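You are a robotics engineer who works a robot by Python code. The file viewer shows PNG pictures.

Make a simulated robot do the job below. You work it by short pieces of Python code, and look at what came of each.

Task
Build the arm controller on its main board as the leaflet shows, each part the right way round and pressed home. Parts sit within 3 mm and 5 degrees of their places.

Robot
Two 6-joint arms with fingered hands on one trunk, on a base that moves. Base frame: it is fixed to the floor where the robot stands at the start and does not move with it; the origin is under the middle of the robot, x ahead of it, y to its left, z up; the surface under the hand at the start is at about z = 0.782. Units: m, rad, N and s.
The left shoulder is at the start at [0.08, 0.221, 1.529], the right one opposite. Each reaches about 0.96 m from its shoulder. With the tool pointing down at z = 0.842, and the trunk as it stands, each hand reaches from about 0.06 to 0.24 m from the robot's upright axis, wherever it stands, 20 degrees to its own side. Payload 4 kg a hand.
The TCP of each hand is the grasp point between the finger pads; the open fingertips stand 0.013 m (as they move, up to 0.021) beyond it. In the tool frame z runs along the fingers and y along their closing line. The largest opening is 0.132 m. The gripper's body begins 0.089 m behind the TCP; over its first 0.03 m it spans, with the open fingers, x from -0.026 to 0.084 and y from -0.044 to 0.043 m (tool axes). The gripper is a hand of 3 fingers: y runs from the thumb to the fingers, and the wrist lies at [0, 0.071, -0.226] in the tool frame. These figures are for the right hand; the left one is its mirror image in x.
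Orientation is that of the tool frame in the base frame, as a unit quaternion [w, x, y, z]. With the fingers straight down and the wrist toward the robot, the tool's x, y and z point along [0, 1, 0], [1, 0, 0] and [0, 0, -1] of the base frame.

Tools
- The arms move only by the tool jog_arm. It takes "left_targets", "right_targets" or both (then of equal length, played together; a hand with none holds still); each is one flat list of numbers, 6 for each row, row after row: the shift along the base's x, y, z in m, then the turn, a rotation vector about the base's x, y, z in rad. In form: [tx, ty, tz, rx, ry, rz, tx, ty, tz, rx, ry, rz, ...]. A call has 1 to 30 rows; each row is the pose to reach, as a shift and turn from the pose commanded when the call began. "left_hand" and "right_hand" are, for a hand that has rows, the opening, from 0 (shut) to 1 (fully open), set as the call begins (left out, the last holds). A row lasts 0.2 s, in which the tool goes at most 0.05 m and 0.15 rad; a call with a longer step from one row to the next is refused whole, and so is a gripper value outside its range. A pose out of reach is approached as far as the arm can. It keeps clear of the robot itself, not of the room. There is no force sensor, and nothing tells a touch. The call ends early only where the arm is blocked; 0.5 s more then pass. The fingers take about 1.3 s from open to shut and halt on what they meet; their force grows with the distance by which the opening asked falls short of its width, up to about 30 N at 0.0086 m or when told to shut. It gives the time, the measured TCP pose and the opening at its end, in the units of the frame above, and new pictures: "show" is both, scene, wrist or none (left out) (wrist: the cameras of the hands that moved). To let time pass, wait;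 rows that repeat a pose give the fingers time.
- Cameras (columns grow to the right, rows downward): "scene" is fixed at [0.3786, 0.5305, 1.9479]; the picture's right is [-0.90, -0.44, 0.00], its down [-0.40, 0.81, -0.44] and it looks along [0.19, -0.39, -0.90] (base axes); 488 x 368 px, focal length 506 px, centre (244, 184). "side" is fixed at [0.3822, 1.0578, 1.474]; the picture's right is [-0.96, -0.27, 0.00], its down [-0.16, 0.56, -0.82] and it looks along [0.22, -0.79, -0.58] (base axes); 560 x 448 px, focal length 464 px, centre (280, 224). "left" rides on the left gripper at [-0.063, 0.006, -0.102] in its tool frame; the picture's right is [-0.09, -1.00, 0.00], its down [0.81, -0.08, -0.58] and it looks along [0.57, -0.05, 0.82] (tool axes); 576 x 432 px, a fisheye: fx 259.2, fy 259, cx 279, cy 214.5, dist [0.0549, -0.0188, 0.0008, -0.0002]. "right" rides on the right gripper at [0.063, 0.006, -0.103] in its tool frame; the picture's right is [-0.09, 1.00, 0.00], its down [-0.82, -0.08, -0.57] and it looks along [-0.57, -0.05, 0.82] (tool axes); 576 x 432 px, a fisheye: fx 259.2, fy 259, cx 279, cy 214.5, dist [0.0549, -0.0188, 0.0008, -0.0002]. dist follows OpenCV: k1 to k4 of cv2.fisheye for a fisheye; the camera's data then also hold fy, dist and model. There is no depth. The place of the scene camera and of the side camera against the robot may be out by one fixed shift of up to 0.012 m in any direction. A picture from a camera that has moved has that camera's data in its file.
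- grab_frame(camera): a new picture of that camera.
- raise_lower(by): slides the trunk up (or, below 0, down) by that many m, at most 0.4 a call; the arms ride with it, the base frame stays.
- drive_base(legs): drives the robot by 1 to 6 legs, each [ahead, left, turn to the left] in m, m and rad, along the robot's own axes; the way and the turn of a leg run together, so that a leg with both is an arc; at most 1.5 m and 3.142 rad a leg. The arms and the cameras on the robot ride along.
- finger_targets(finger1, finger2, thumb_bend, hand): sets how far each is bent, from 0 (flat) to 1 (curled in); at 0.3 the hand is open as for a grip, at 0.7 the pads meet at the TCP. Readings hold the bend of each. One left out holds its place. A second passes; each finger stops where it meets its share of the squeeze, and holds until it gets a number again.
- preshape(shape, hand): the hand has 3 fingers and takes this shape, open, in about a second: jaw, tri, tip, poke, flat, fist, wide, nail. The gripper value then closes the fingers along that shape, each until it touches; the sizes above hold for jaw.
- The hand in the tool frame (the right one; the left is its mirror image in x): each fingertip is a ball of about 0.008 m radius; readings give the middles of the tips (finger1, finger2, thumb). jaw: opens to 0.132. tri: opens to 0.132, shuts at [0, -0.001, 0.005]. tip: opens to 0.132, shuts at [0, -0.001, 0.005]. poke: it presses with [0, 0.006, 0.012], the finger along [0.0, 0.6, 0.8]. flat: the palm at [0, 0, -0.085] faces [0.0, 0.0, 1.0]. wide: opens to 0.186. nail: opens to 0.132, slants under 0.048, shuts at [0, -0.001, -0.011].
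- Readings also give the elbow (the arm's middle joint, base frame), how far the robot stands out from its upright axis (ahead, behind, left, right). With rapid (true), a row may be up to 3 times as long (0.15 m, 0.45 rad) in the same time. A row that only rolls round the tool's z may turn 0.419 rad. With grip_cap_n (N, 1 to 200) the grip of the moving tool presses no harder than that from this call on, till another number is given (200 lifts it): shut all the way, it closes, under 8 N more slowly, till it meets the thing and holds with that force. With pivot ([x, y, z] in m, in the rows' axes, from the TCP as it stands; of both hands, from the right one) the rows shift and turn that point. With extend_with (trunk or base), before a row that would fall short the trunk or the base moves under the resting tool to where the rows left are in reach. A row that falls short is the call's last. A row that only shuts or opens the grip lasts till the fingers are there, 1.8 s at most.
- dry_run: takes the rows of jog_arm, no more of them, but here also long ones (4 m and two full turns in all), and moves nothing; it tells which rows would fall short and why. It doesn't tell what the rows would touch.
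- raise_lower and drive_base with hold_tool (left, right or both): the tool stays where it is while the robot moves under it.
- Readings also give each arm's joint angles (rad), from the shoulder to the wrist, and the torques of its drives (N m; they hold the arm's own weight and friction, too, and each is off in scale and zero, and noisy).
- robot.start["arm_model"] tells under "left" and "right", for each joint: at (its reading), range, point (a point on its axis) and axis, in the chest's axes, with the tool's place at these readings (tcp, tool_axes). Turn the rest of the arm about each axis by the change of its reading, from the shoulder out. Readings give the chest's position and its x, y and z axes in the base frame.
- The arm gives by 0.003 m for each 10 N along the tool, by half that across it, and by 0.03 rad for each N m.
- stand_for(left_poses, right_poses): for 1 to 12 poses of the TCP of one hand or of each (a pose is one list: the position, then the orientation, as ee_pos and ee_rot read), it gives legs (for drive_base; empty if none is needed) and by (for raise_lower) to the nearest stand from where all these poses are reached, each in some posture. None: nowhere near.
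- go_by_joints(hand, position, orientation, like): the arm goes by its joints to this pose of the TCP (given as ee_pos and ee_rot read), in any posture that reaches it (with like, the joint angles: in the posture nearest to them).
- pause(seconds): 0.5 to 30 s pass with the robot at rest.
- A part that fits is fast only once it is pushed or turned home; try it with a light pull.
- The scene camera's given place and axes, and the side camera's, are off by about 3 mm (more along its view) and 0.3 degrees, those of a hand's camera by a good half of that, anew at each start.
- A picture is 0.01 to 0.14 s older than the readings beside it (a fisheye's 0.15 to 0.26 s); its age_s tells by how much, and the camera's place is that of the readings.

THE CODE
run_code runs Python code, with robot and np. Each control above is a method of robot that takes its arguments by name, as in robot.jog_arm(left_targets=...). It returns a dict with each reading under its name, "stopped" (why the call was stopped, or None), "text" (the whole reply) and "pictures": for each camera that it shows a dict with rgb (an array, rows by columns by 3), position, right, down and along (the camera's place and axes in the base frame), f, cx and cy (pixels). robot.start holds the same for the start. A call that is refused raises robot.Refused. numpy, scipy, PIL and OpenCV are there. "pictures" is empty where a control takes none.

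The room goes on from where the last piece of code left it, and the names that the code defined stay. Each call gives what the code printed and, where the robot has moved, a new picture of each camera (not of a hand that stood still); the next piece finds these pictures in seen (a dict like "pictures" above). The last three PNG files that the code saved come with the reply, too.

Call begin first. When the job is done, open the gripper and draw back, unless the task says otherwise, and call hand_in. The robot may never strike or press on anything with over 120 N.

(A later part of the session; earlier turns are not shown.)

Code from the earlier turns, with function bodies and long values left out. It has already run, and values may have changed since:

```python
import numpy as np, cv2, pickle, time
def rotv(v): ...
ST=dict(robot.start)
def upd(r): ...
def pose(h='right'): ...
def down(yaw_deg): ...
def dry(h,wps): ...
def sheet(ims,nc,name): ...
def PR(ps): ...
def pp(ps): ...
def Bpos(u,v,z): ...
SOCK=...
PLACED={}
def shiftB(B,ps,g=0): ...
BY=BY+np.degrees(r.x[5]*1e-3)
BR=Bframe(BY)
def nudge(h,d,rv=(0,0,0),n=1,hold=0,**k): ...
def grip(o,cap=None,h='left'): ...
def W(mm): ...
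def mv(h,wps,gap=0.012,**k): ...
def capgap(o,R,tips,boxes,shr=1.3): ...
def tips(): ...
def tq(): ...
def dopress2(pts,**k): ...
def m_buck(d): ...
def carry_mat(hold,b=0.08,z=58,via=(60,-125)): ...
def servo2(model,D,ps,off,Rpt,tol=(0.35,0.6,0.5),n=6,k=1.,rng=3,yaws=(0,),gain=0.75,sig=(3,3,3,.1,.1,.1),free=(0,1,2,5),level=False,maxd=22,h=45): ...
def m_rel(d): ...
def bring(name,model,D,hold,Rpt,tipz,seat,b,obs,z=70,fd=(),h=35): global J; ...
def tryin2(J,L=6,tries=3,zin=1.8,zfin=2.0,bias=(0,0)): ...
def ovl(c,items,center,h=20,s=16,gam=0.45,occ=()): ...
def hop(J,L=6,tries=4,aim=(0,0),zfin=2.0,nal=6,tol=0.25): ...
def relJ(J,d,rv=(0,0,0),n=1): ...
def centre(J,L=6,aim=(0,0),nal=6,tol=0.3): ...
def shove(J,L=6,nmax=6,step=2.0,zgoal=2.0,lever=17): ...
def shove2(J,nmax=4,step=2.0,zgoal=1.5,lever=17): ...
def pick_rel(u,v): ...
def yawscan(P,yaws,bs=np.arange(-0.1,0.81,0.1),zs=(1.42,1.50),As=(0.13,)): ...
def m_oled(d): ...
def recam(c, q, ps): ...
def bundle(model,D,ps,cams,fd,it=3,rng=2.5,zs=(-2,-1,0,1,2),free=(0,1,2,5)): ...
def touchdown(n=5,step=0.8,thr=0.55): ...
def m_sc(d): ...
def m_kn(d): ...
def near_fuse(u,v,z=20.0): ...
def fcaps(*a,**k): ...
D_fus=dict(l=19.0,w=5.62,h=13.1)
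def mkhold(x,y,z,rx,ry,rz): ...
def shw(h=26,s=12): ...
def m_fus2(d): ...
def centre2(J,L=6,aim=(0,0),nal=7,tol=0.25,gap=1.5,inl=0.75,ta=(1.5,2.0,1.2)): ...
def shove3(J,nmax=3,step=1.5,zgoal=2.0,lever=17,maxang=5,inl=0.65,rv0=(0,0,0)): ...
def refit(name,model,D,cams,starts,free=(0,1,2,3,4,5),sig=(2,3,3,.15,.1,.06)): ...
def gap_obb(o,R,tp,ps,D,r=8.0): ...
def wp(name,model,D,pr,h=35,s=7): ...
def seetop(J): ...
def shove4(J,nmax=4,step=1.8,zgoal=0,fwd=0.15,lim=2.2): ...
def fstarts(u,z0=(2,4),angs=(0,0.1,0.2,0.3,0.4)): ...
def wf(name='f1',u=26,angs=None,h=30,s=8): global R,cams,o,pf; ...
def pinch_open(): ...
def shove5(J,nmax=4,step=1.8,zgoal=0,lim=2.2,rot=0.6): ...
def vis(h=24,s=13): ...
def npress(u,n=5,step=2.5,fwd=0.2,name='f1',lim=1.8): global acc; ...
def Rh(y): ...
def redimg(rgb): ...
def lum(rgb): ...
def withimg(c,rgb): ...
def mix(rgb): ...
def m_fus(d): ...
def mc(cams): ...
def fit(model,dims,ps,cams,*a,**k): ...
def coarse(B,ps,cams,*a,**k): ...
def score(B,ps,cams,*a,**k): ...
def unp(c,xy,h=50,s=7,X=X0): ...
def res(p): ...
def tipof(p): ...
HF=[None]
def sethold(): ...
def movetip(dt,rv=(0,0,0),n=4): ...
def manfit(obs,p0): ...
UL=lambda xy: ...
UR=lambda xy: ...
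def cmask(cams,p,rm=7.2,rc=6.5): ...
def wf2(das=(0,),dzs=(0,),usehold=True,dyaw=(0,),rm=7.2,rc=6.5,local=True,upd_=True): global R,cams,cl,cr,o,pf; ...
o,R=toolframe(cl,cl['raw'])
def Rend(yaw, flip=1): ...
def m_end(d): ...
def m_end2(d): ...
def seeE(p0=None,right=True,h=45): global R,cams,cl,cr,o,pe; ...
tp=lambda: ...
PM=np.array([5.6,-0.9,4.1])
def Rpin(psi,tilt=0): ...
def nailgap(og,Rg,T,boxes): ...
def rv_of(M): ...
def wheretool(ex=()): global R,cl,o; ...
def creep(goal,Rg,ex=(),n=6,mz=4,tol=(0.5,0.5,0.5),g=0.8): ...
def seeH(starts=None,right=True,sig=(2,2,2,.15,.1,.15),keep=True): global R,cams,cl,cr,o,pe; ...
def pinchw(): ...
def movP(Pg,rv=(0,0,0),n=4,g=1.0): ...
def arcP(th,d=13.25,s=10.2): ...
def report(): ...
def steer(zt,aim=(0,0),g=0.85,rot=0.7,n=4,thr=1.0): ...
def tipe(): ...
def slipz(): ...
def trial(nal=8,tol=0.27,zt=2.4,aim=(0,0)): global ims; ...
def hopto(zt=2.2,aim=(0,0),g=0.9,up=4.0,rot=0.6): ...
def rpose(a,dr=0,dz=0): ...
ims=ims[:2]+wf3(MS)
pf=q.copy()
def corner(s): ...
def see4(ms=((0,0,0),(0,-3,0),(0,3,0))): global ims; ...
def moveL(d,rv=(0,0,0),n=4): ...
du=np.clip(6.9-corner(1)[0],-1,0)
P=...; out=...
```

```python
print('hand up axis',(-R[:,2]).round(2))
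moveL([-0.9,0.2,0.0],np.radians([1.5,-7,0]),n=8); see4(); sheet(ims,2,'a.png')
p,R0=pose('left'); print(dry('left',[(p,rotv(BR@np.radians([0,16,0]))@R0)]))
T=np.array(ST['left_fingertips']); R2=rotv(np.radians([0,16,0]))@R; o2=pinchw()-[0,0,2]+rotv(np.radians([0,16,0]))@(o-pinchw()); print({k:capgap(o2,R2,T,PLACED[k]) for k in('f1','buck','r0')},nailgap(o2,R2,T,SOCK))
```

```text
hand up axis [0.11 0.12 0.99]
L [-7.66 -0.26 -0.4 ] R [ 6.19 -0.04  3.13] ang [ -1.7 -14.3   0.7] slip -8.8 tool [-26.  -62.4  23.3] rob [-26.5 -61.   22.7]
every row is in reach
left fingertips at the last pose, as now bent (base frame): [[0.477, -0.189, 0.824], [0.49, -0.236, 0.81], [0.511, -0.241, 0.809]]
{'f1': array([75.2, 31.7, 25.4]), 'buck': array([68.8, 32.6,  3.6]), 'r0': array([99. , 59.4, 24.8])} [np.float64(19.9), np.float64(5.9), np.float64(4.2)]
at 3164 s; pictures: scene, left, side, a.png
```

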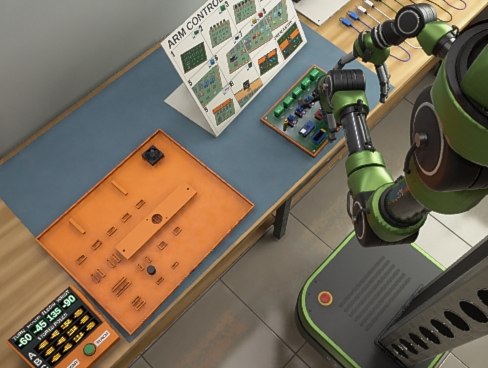

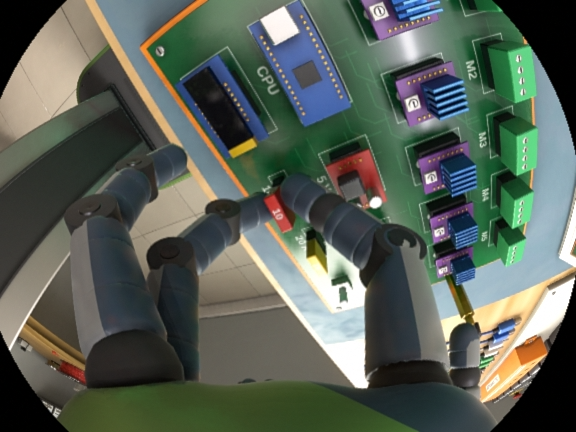

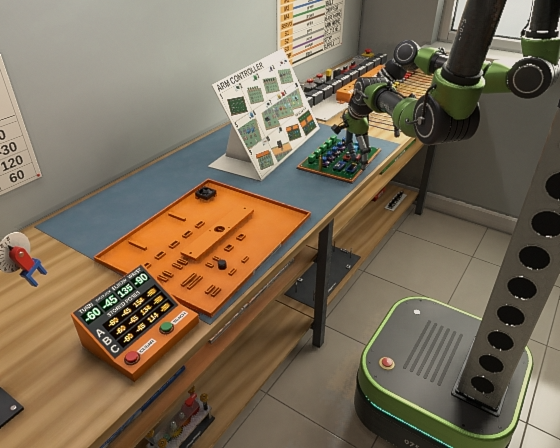

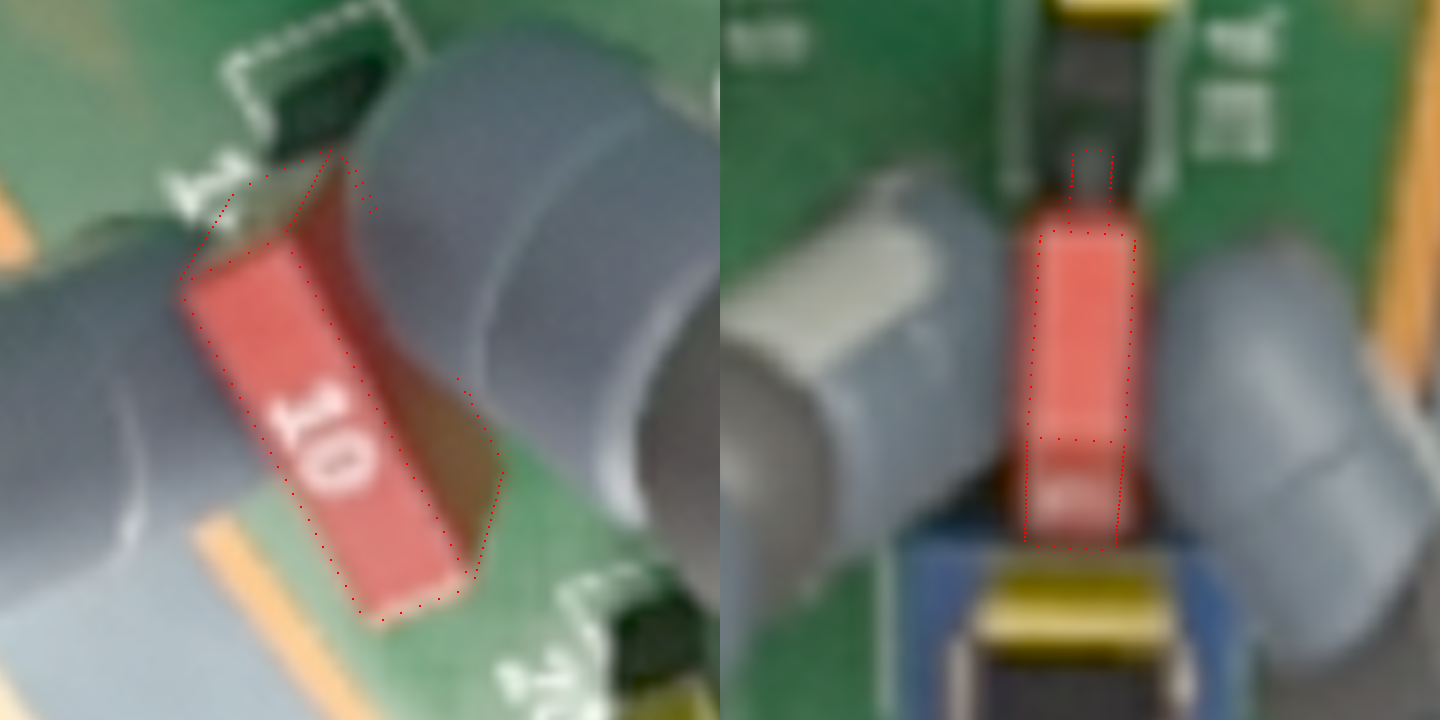

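```python
out=[]
P=pinchw(); movP(P+[0.25,0.1,-1.7],n=6); see4(); out+=ims
L_=corner(-1)
if L_[2]<-1.0 and corner(1)[2]>0.3:
    P=pinchw(); du=(-5.5-np.degrees(pf[4]))/57*10; movP(P+[du,0,np.clip(-3.0-L_[2]-0.5,-2,0)],np.radians([0,15,0]),n=12); see4(); out+=ims
sheet(out,2,'a.png')
```

```text
L [-6.12 -0.16 -2.34] R [7.19 0.   2.88] ang [  2.6 -21.4   1.2] slip -9.2 tool [-25.8 -63.2  21.2] rob [-26.1 -61.6  21.4]
L [-6.06 -0.34 -3.45] R [ 7.86 -0.39 -0.19] ang [  1.8 -13.2   0. ] slip -9.2 tool [-21.9 -63.2  21.2] rob [-22.1 -61.9  21.9]
at 3170 s; pictures: scene, left, side, a.png
```

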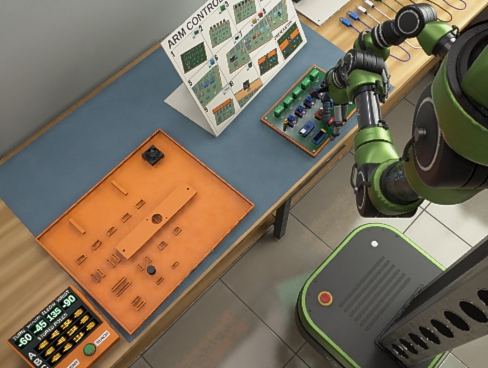

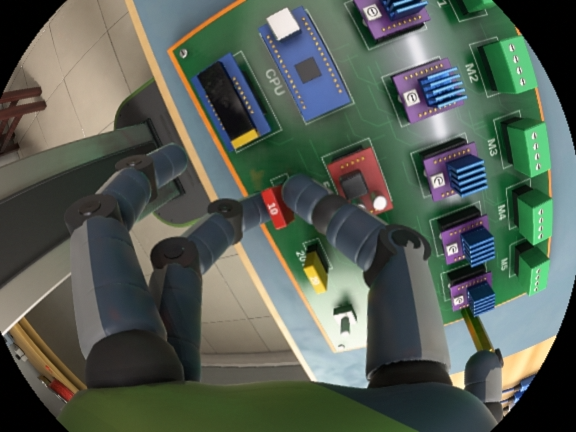

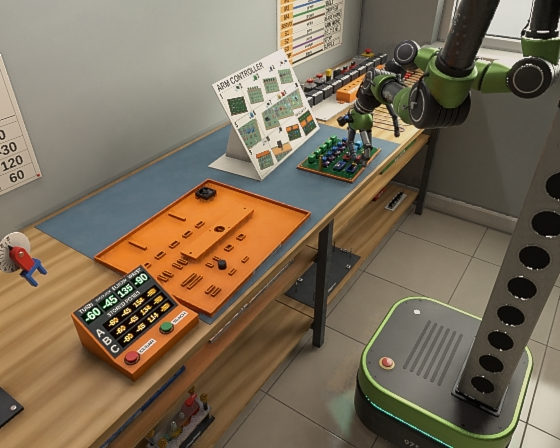

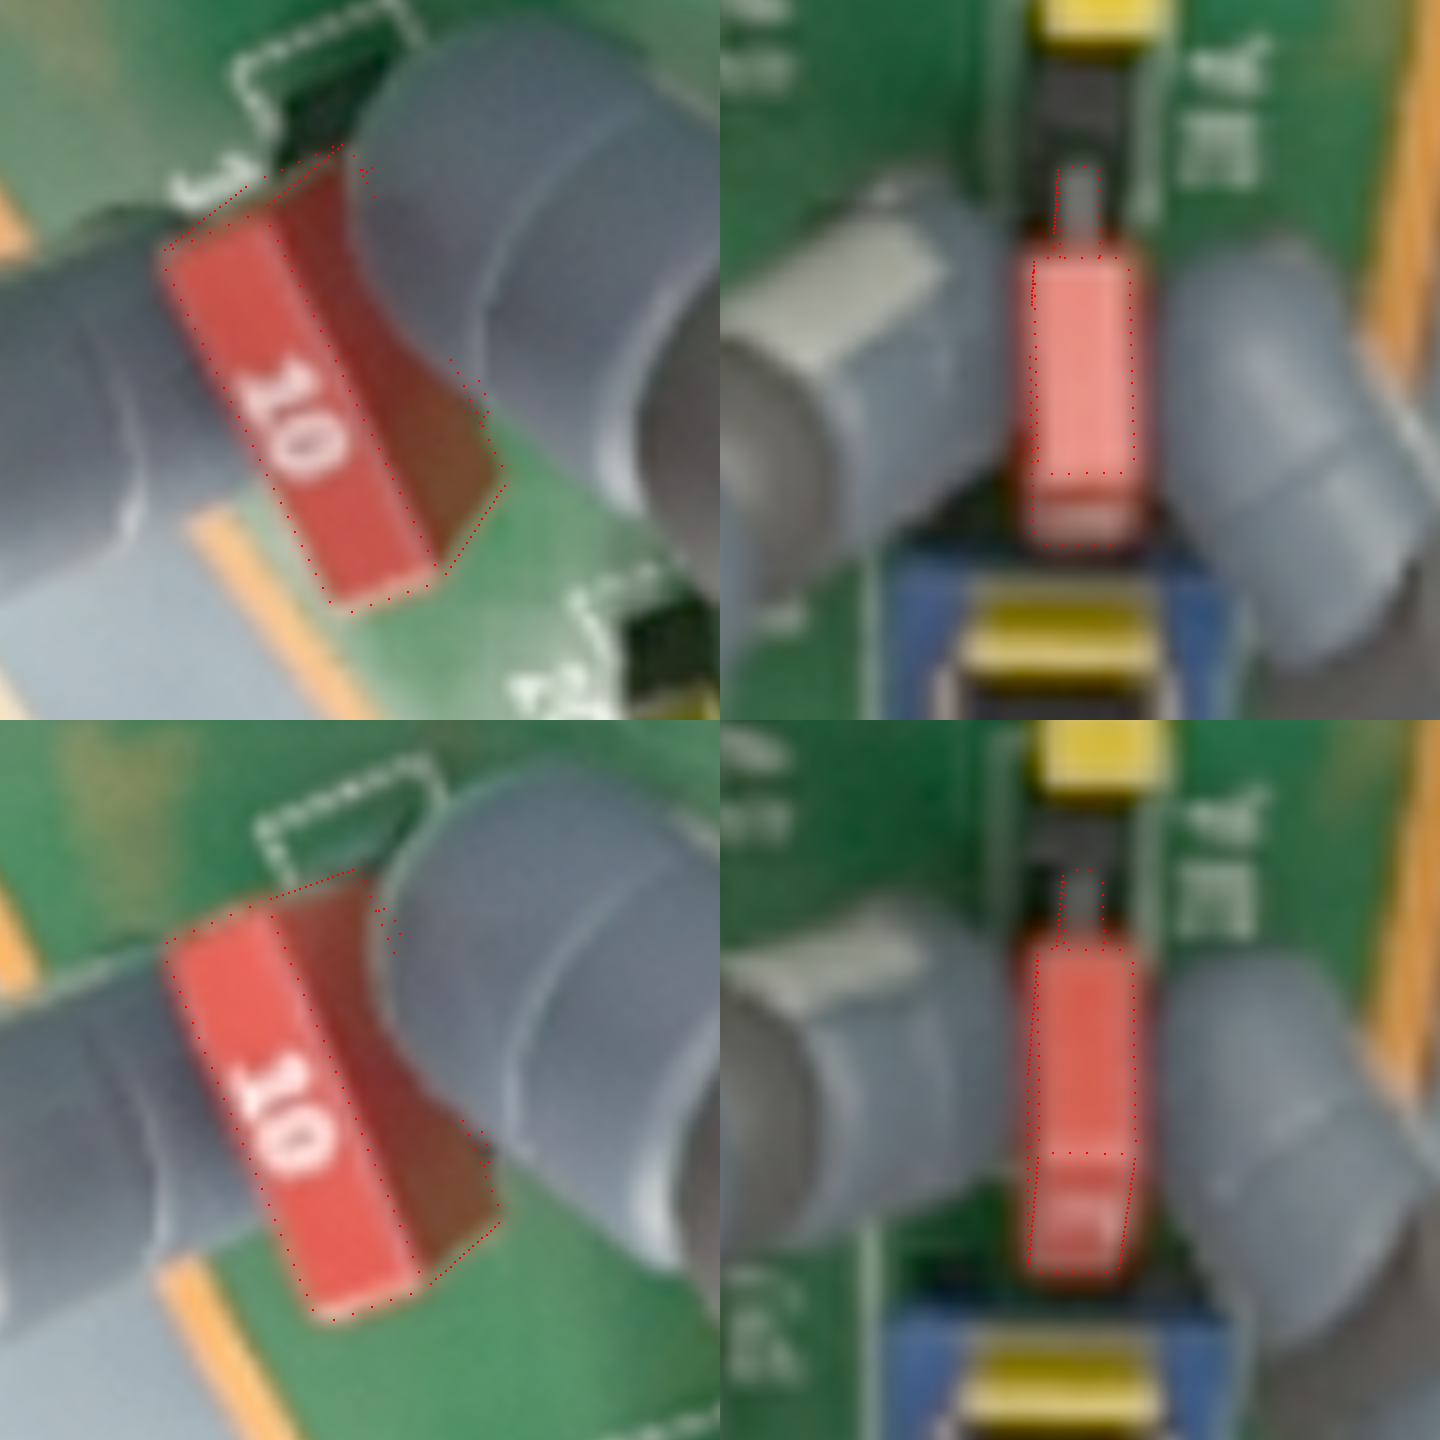

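```python
P=pinchw(); movP(P+[0,0,0.5],n=3)
upd(robot.finger_targets(finger2=0.675,hand='left')); upd(robot.pause(seconds=1.0)); print(tp(),ST['left_bend'])
MS2=((0,0,0),(0,-4,0),(0,4,0),(6,0,0),(-6,0,0),(0,10,0)); see4(MS2); sheet(ims,2,'a.png')
```

```text
[[-12.0, 54.0, 5.0], [12.1, 11.7, 6.4], [-0.1, -7.3, 3.1]] [0.42, 0.67, 0.69]
L [-5.92 -0.52 -3.67] R [ 7.92 -0.95 -0.08] ang [  7.9 -14.6  -0.7] slip -9.7 tool [-21.8 -63.4  20.1] rob [-23.4 -61.8  19.7]
at 3173 s; pictures: scene, side, a.png
```

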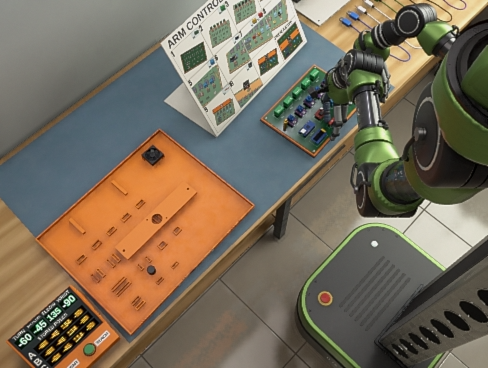

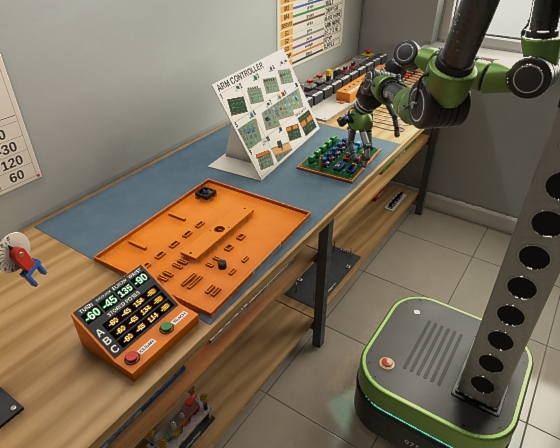

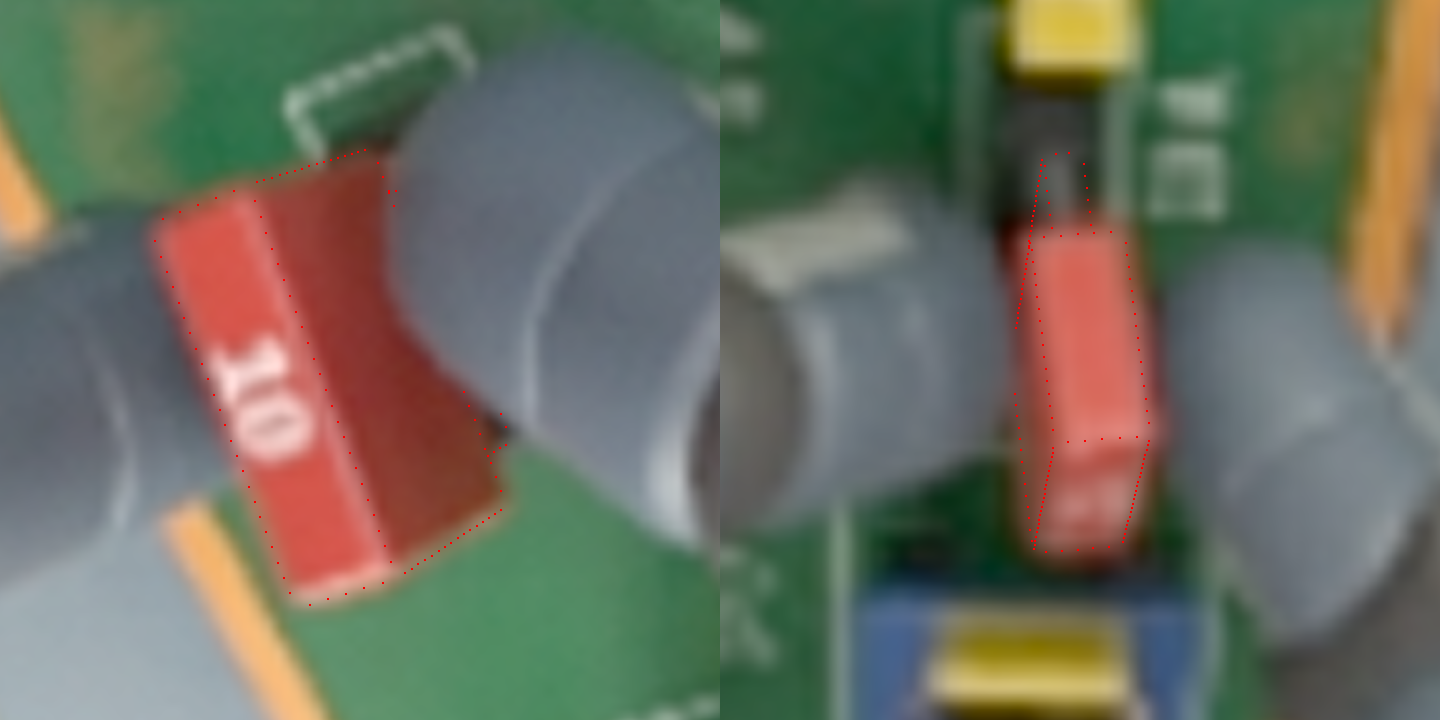

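```python
upd(robot.finger_targets(finger2=0.65,hand='left')); upd(robot.pause(seconds=1.0)); print(tp(),ST['left_bend'])
nudge('left',BR@np.array([0,1.8,0.8])/1000,n=4)
def seeF(ms=MS2):
    # the fuse stands free: start from its last pose in the board frame
    global ims
    wheretool(shiftB(m_fus(D_fus),pf,5)); sethold(); see4(ms)
    T=np.array(ST['left_fingertips'])*1000; print('   balls in part',[(PR(pf).T@(o+R@t-pf[:3])).round(1).tolist() for t in T[1:]],tips())
seeF(); sheet(ims,2,'a.png')
```

```text
[[-12.0, 54.0, 5.0], [12.1, 16.6, 4.8], [-0.1, -7.3, 3.1]] [0.42, 0.65, 0.69]
L [-5.26 -0.46 -3.96] R [ 8.47 -0.72  0.04] ang [  8.7 -16.3   0.2] slip -6.5 tool [-21.5 -61.8  21.5] rob [-22.6 -59.9  22.3]
   balls in part [[-3.2, -13.9, -3.3], [-1.5, 12.1, -9.7]] [[54.0, 5.0], [16.6, 4.8], [-7.3, 3.1]]
at 3177 s; pictures: scene, side, a.png
```

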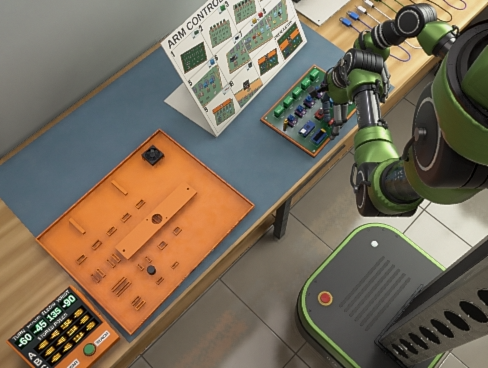

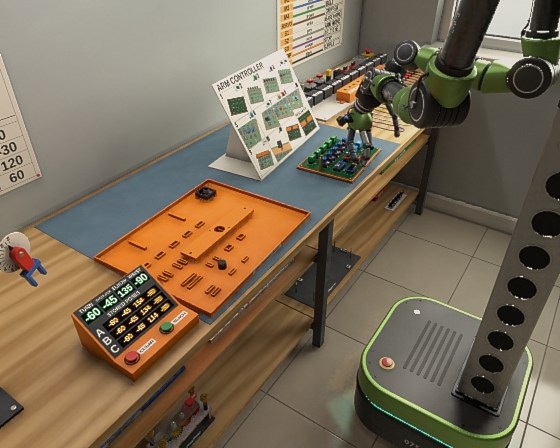

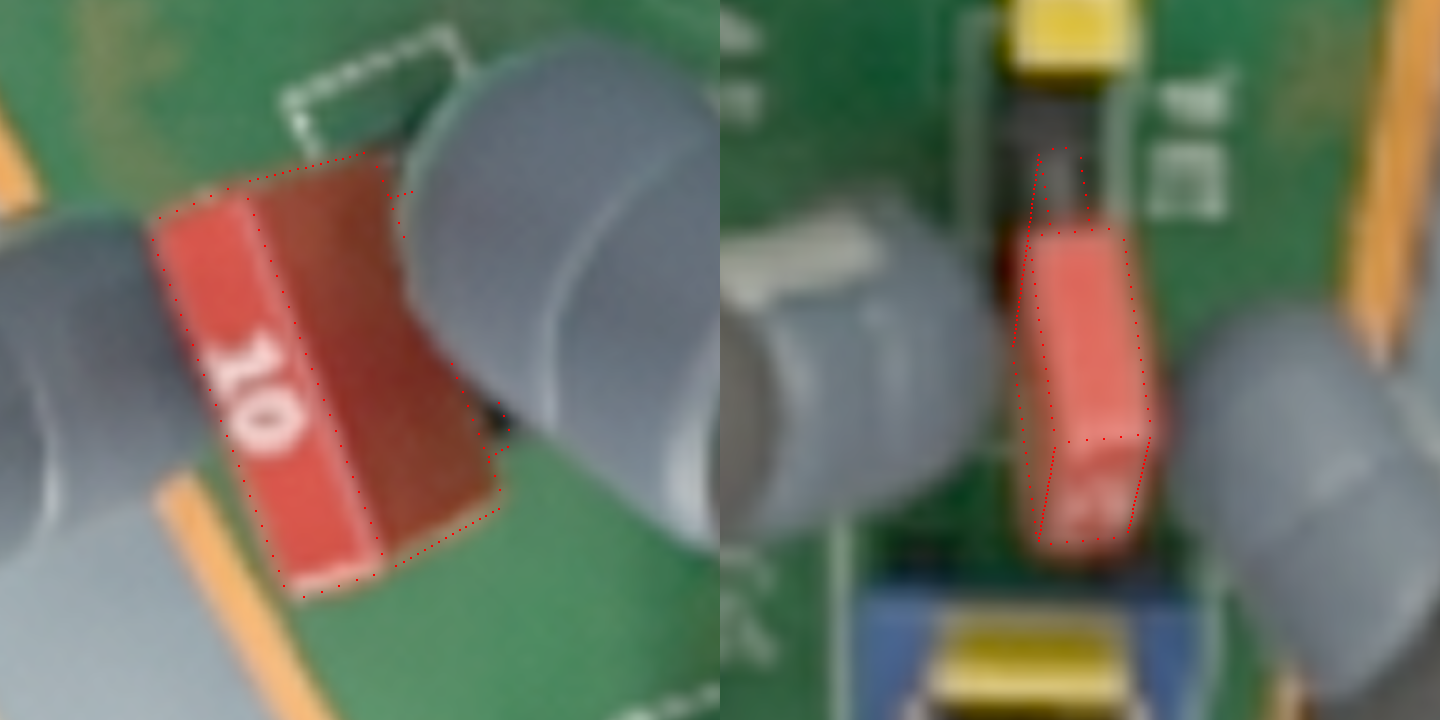

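```python
nudge('left',BR@np.array([0,0.3,8])/1000,n=5); nudge('left',BR@np.array([0,0,20])/1000,n=5)
Rg=Rpin(-90,0); print(Rg.round(2))
Pg=np.array([-16,-66,50.]); og=Pg-Rg@PM
mv('left',[(Bpos(*og),BR@Rg)],step=0.01,astep=0.06)
grip(W(40),200); upd(robot.pause(seconds=0.5))
seeF(MS2); sheet(ims,2,'a.png'); print(pp(pf))
```

```text
[[ 0.81 -0.58  0.  ]
 [-0.58 -0.81 -0.05]
 [ 0.03  0.04 -1.  ]]
L [-5.65  0.2  -3.98] R [ 8.12 -0.3  -0.16] ang [ 10.7 -15.6  -0.6] slip 24.1 tool [-20.2 -63.8  56. ] rob [-21.  -62.1  56.3]
   balls in part [[2.0, -18.3, 32.6], [22.0, 33.5, 15.5]] [[27.5, 5.5], [27.6, 4.9], [-29.2, 3.5]]
[-19.73 -69.53 24.58 | 10.7 -15.6 -0.6]
at 3183 s; pictures: scene, left, side, a.png
```

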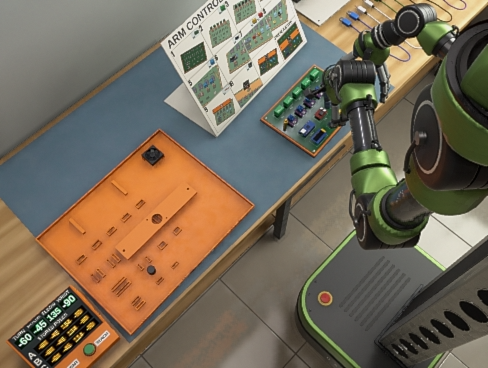

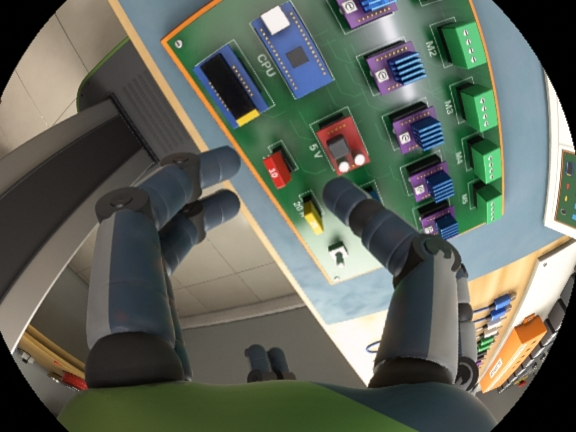

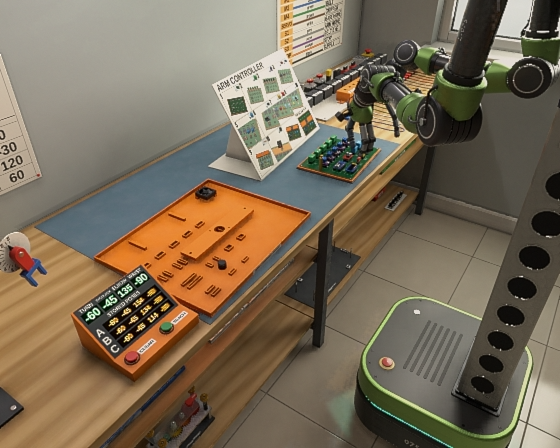

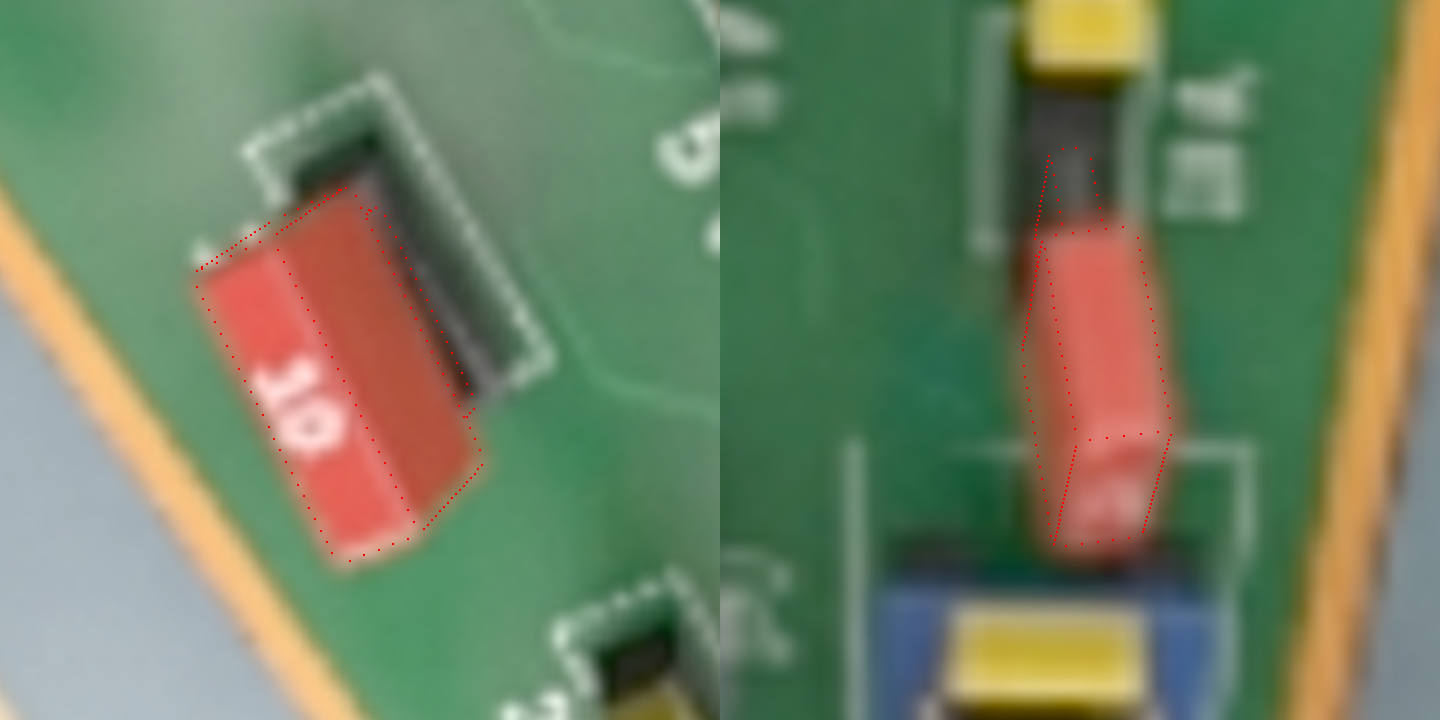

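```python
Rg=rotv(np.radians([0,-14,0]))@BR.T@down(BY-180); print(Rg.round(2))
G=np.array([pf[0]+5.8*np.sin(-pf[4]),-66.9,19.3]); GM=np.array([-0.6,-0.3,4.3]); og=G-Rg@GM; print(G,og)
print(dry('left',[(Bpos(*(og+[0,0,28])),BR@Rg),(Bpos(*og),BR@Rg),(Bpos(*og),down(BY-180))]))
mv('left',[(Bpos(*(og+[0,0,30])),BR@Rg)],step=0.01,astep=0.06); grip(W(19),200); upd(robot.pause(seconds=0.5))
T=np.array(ST['left_fingertips']); print(tp(),{k:capgap(og,Rg,T,PLACED[k]) for k in('f1','buck','r0','oled','cpu')},nailgap(og,Rg,T,SOCK))
creep(og+[0,0,16],Rg,shiftB(m_fus(D_fus),pf,3),n=5,mz=9)
seeF(); sheet(ims,2,'a.png'); print(pp(pf))
```

```text
[[ 0.97 -0.    0.24]
 [-0.   -1.    0.  ]
 [ 0.24 -0.   -0.97]]
[-18.1722 -66.9     19.3   ] [-18.6303 -67.2     23.6174]
every row is in reach
left fingertips at the last pose, as now bent (base frame): [[0.474, -0.225, 0.811], [0.468, -0.248, 0.811], [0.526, -0.25, 0.812]]
[[-12.0, 16.8, 4.7], [11.5, 17.5, 5.5], [0.6, -19.4, 3.8]] {'f1': array([41.6, 20.9, 30.9]), 'buck': array([39.3, 40.5,  3.9]), 'r0': array([70.2, 54.7, 42.7]), 'oled': array([16.8, 40.1, 29.6]), 'cpu': array([43. , 56.6, 26.8])} [np.float64(4.1), np.float64(9.0), np.float64(8.0)]
  at [-17.4 -68.8  53.1] err [ -1.3   1.6 -13.5] [ 0.1 -0.  -0.4] [[16.8, 4.7], [17.5, 5.5], [-19.4, 3.8]]
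  at [-18.8 -67.5  44. ] err [ 0.2  0.3 -4.4] [ 0.2 -0.  -0.4] [[16.8, 4.7], [17.5, 5.5], [-19.4, 3.8]]
  at [-18.7 -66.5  40.8] err [ 0.1 -0.7 -1.2] [ 0.1  0.  -0.4] [[16.8, 4.7], [17.5, 5.5], [-19.4, 3.8]]
  at [-18.5 -67.3  39.2] err [-0.1  0.1  0.4] [ 0.1  0.  -0.4] [[16.8, 4.7], [17.5, 5.5], [-19.4, 3.8]]
L [-5.61  0.3  -3.57] R [ 8.22 -0.24  0.01] ang [ 11.2 -14.6  -0.8] slip 8.1 tool [-18.5 -67.3  39.2] rob [-18.8 -65.5  39.1]
   balls in part [[16.5, -12.7, 10.6], [4.0, 23.3, 5.5]] [[16.8, 4.7], [17.5, 5.5], [-19.4, 3.8]]
[-19.34 -69.62 24.92 | 11.2 -14.6 -0.8]
at 3195 s; pictures: scene, left, side, a.png
```

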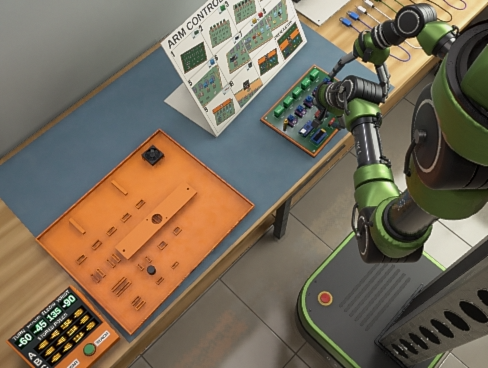

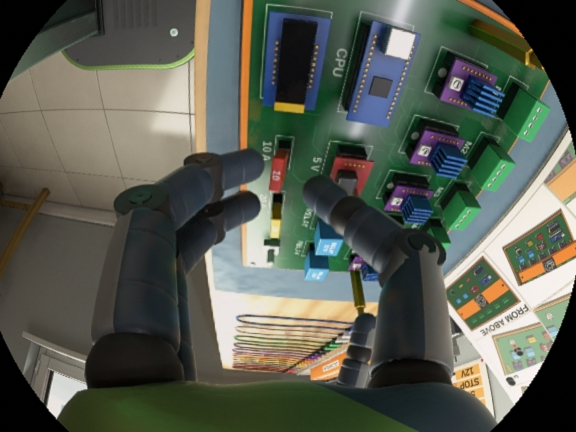

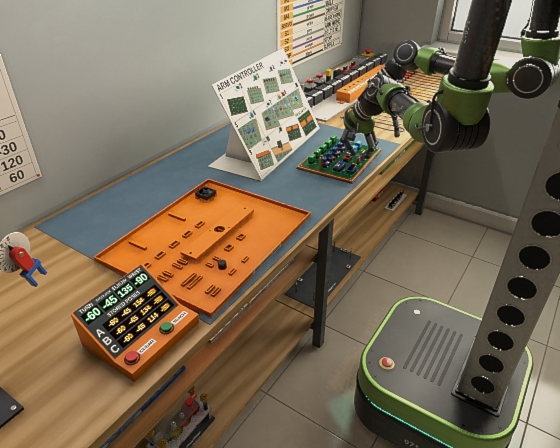

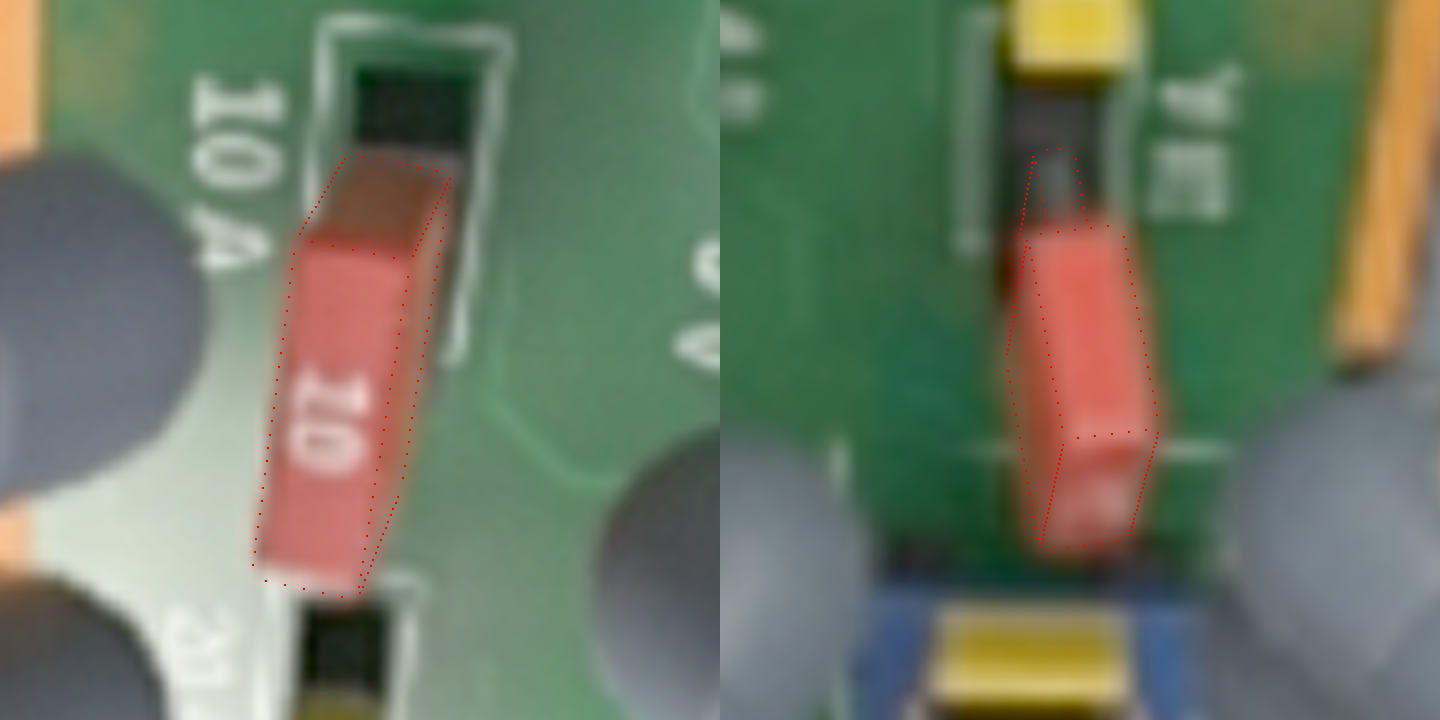

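```python
og=np.array([-18.45,-66.7,23.7])
creep(og,Rg,shiftB(m_fus(D_fus),pf,3),n=8,mz=6,tol=(0.4,0.7,0.6))
seeF(); out=list(ims)
T=np.array(ST['left_fingertips'])*1000; print([(PR(pf).T@(o+R@t-pf[:3])).round(1).tolist() for t in T])
if np.abs(o-og).max()<0.9:
    grip(W(1.0),5); upd(robot.pause(seconds=1.5)); print(tp(),ST['left_bend'])
    pf[3]=0.03; pf[1]=-66.6; seeF(); out+=ims
    T=np.array(ST['left_fingertips'])*1000; print([(PR(pf).T@(o+R@t-pf[:3])).round(1).tolist() for t in T])
sheet(out,2,'a.png')
```

```text
at [-18.5 -67.3  39.2] err [  0.1   0.6 -15.5] [ 0.1  0.  -0.4] [[16.8, 4.7], [17.5, 5.5], [-19.4, 3.8]]
  at [-19.2 -66.8  33.7] err [  0.8   0.1 -10. ] [ 0.1  0.  -0.4] [[16.8, 4.7], [17.5, 5.5], [-19.4, 3.8]]
  at [-17.4 -66.3  27.4] err [-1.1 -0.4 -3.7] [ 0.1  0.  -0.4] [[16.8, 4.7], [17.5, 5.5], [-19.4, 3.8]]
  at [-18.7 -66.7  24.7] err [ 0.2  0.  -1. ] [ 0.   0.  -0.4] [[16.8, 4.7], [17.5, 5.5], [-18.8, 4.0]]
  at [-18.4 -67.4  24.4] err [-0.   0.7 -0.7] [ 0.   0.  -0.4] [[16.8, 4.7], [17.5, 5.5], [-18.8, 4.1]]
  at [-18.5 -67.3  24.3] err [ 0.1  0.6 -0.6] [-0.1  0.1 -0.4] [[16.8, 4.7], [17.5, 5.5], [-18.4, 4.2]]
  at [-18.6 -67.   24.2] err [ 0.1  0.3 -0.5] [-0.1  0.1 -0.4] [[16.8, 4.7], [17.5, 5.5], [-18.4, 4.2]]
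L [-7.12  0.18 -3.9 ] R [ 6.9  -0.28 -1.15] ang [ 10.5 -11.1  -0.8] slip -5.4 tool [-18.6 -67.2  24.3] rob [-19.6 -67.   25.1]
   balls in part [[13.3, -15.4, -2.6], [1.4, 19.6, -8.1]] [[16.8, 4.7], [17.5, 5.5], [-18.4, 4.2]]
[[-10.2, -15.7, -3.0], [13.3, -15.4, -2.6], [1.4, 19.6, -8.1]]
[[-12.3, 9.4, 5.2], [11.6, 9.8, 5.6], [0.6, -10.0, 3.7]] [0.69, 0.69, 0.7]
L [-5.72 -0.05 -3.46] R [8.09 0.5  0.18] ang [ -0.3 -14.8   2.2] slip -7.1 tool [-18.7 -65.7  23.2] rob [-18.7 -65.1  23.6]
   balls in part [[11.4, -10.1, -8.0], [1.1, 10.0, -6.1]] [[9.4, 5.2], [9.8, 5.6], [-10.0, 3.7]]
[[-12.4, -9.0, -7.3], [11.4, -10.1, -8.0], [1.1, 10.0, -6.1]]
at 3210 s; pictures: scene, left, side, a.png
```

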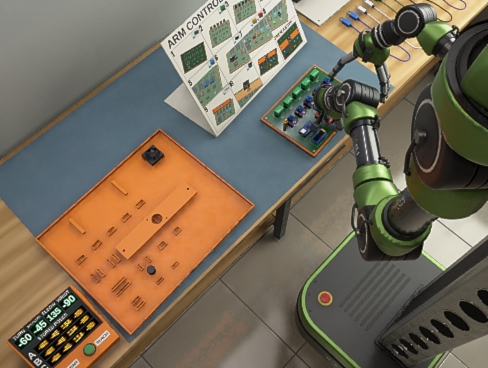

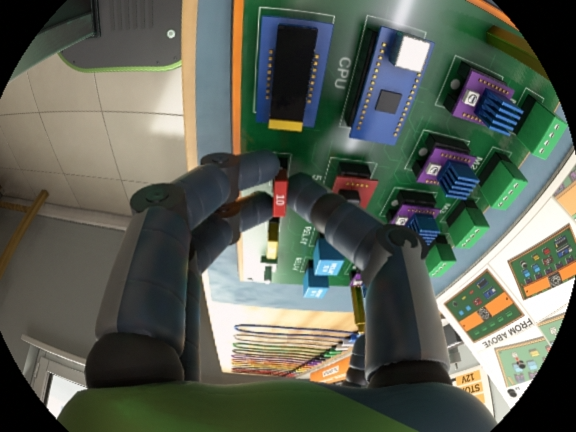

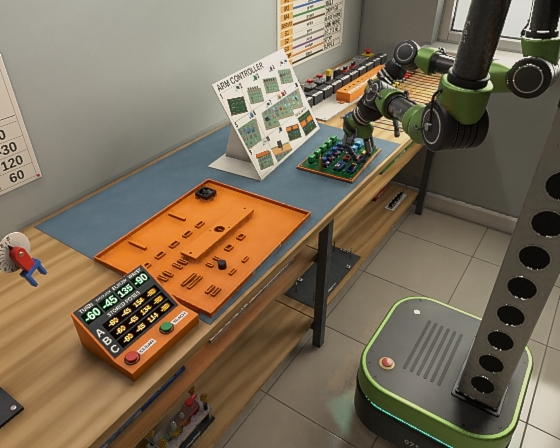

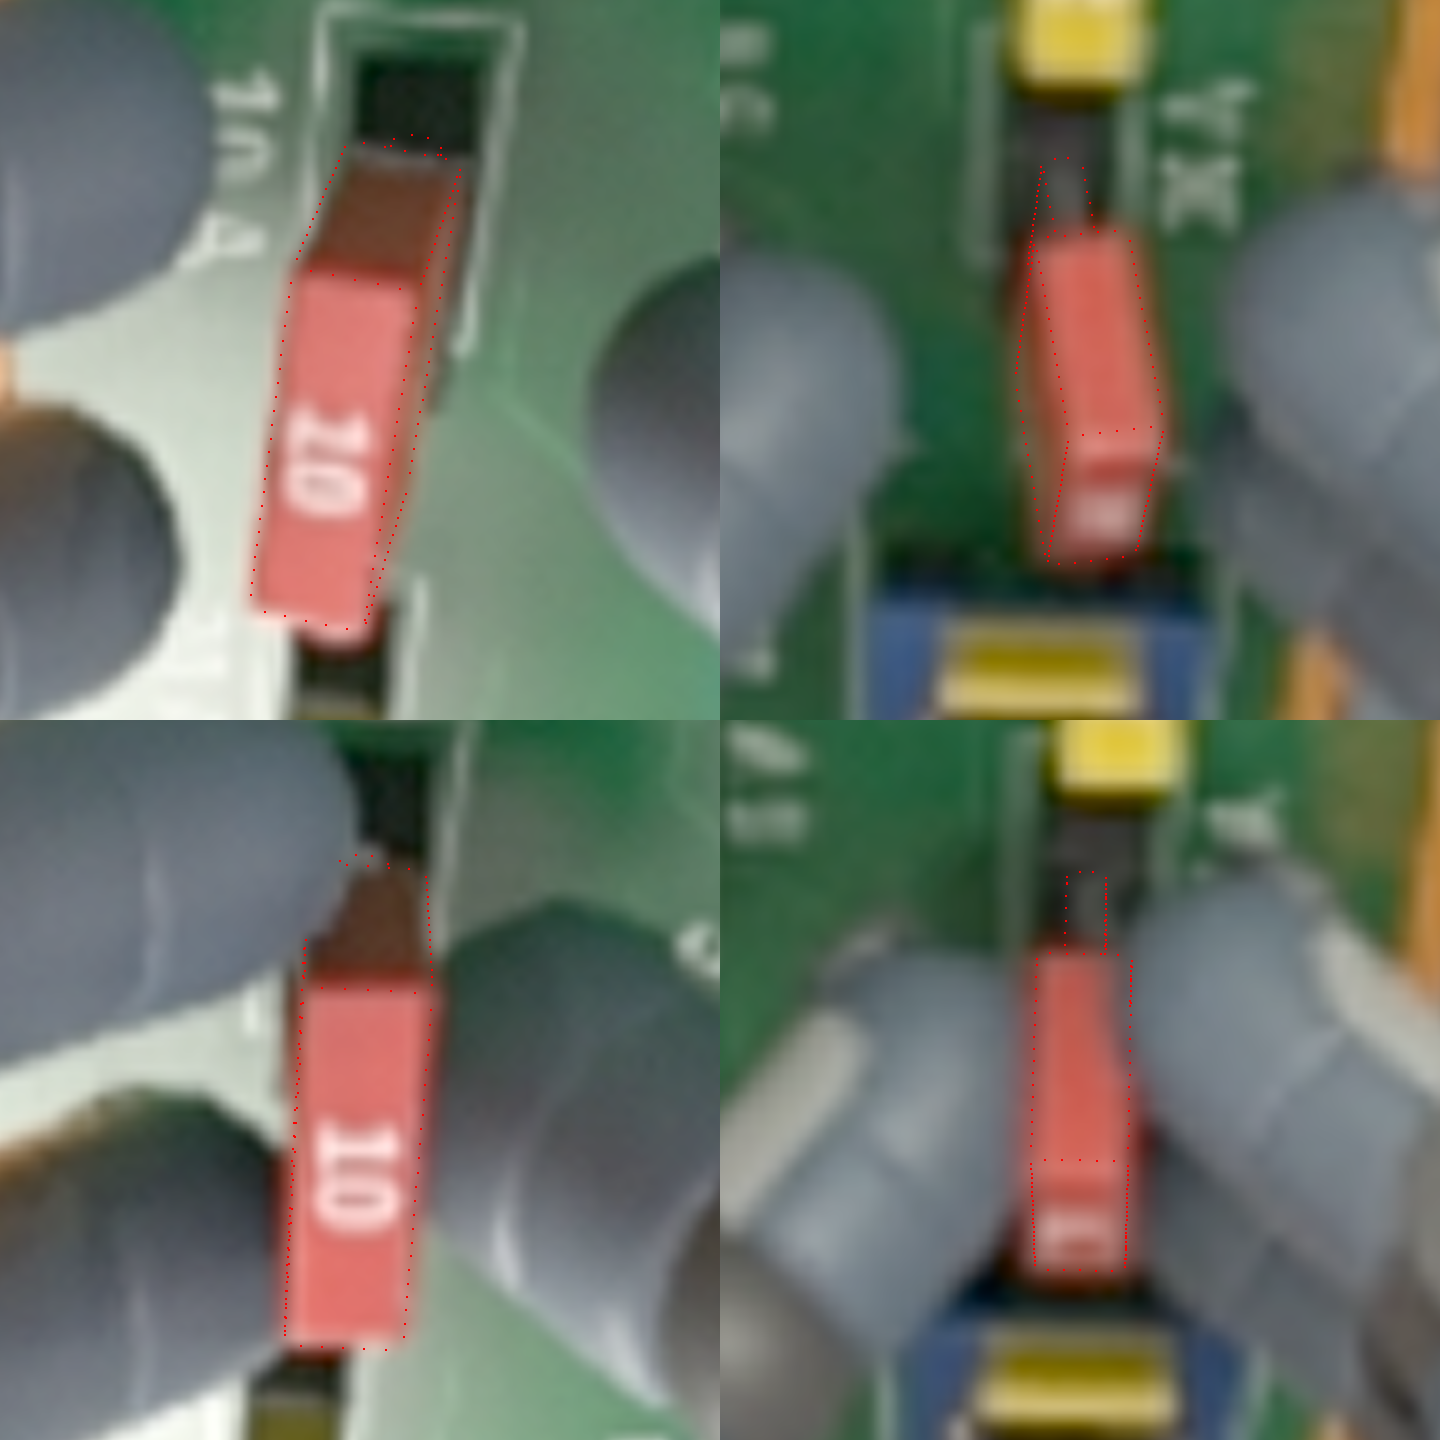

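```python
MS=((0,0,0),(0,-3,0),(0,3,0))
moveL([-0.6,-0.2,2.1],np.radians([0,2,-1.5]),n=6); see4(); out=list(ims)
moveL([np.clip(-7.9-corner(-1)[0],-1.8,0),-0.7*corner(1)[1],np.clip(-1.5-corner(-1)[2],-1,1)],n=6); see4(); out+=ims; print(tips(),HF[0][0].round(2))
sheet(out,2,'a.png')
```

```text
L [-6.54  0.26 -1.25] R [7.28 0.94 2.37] ang [  2.5 -14.7   3.1] slip -8.5 tool [-19.  -66.3  24.7] rob [-20.1 -65.9  24.8]
L [-7.03  0.44 -0.42] R [6.77 1.3  3.21] ang [  2.7 -14.7   3.9] slip -8.5 tool [-19.5 -66.1  25.4] rob [-20.3 -65.2  25.1]
[[9.4, 5.2], [8.9, 6.3], [-10.0, 3.7]] [-0.53  0.2  -3.21]
at 3214 s; pictures: scene, side, a.png
```

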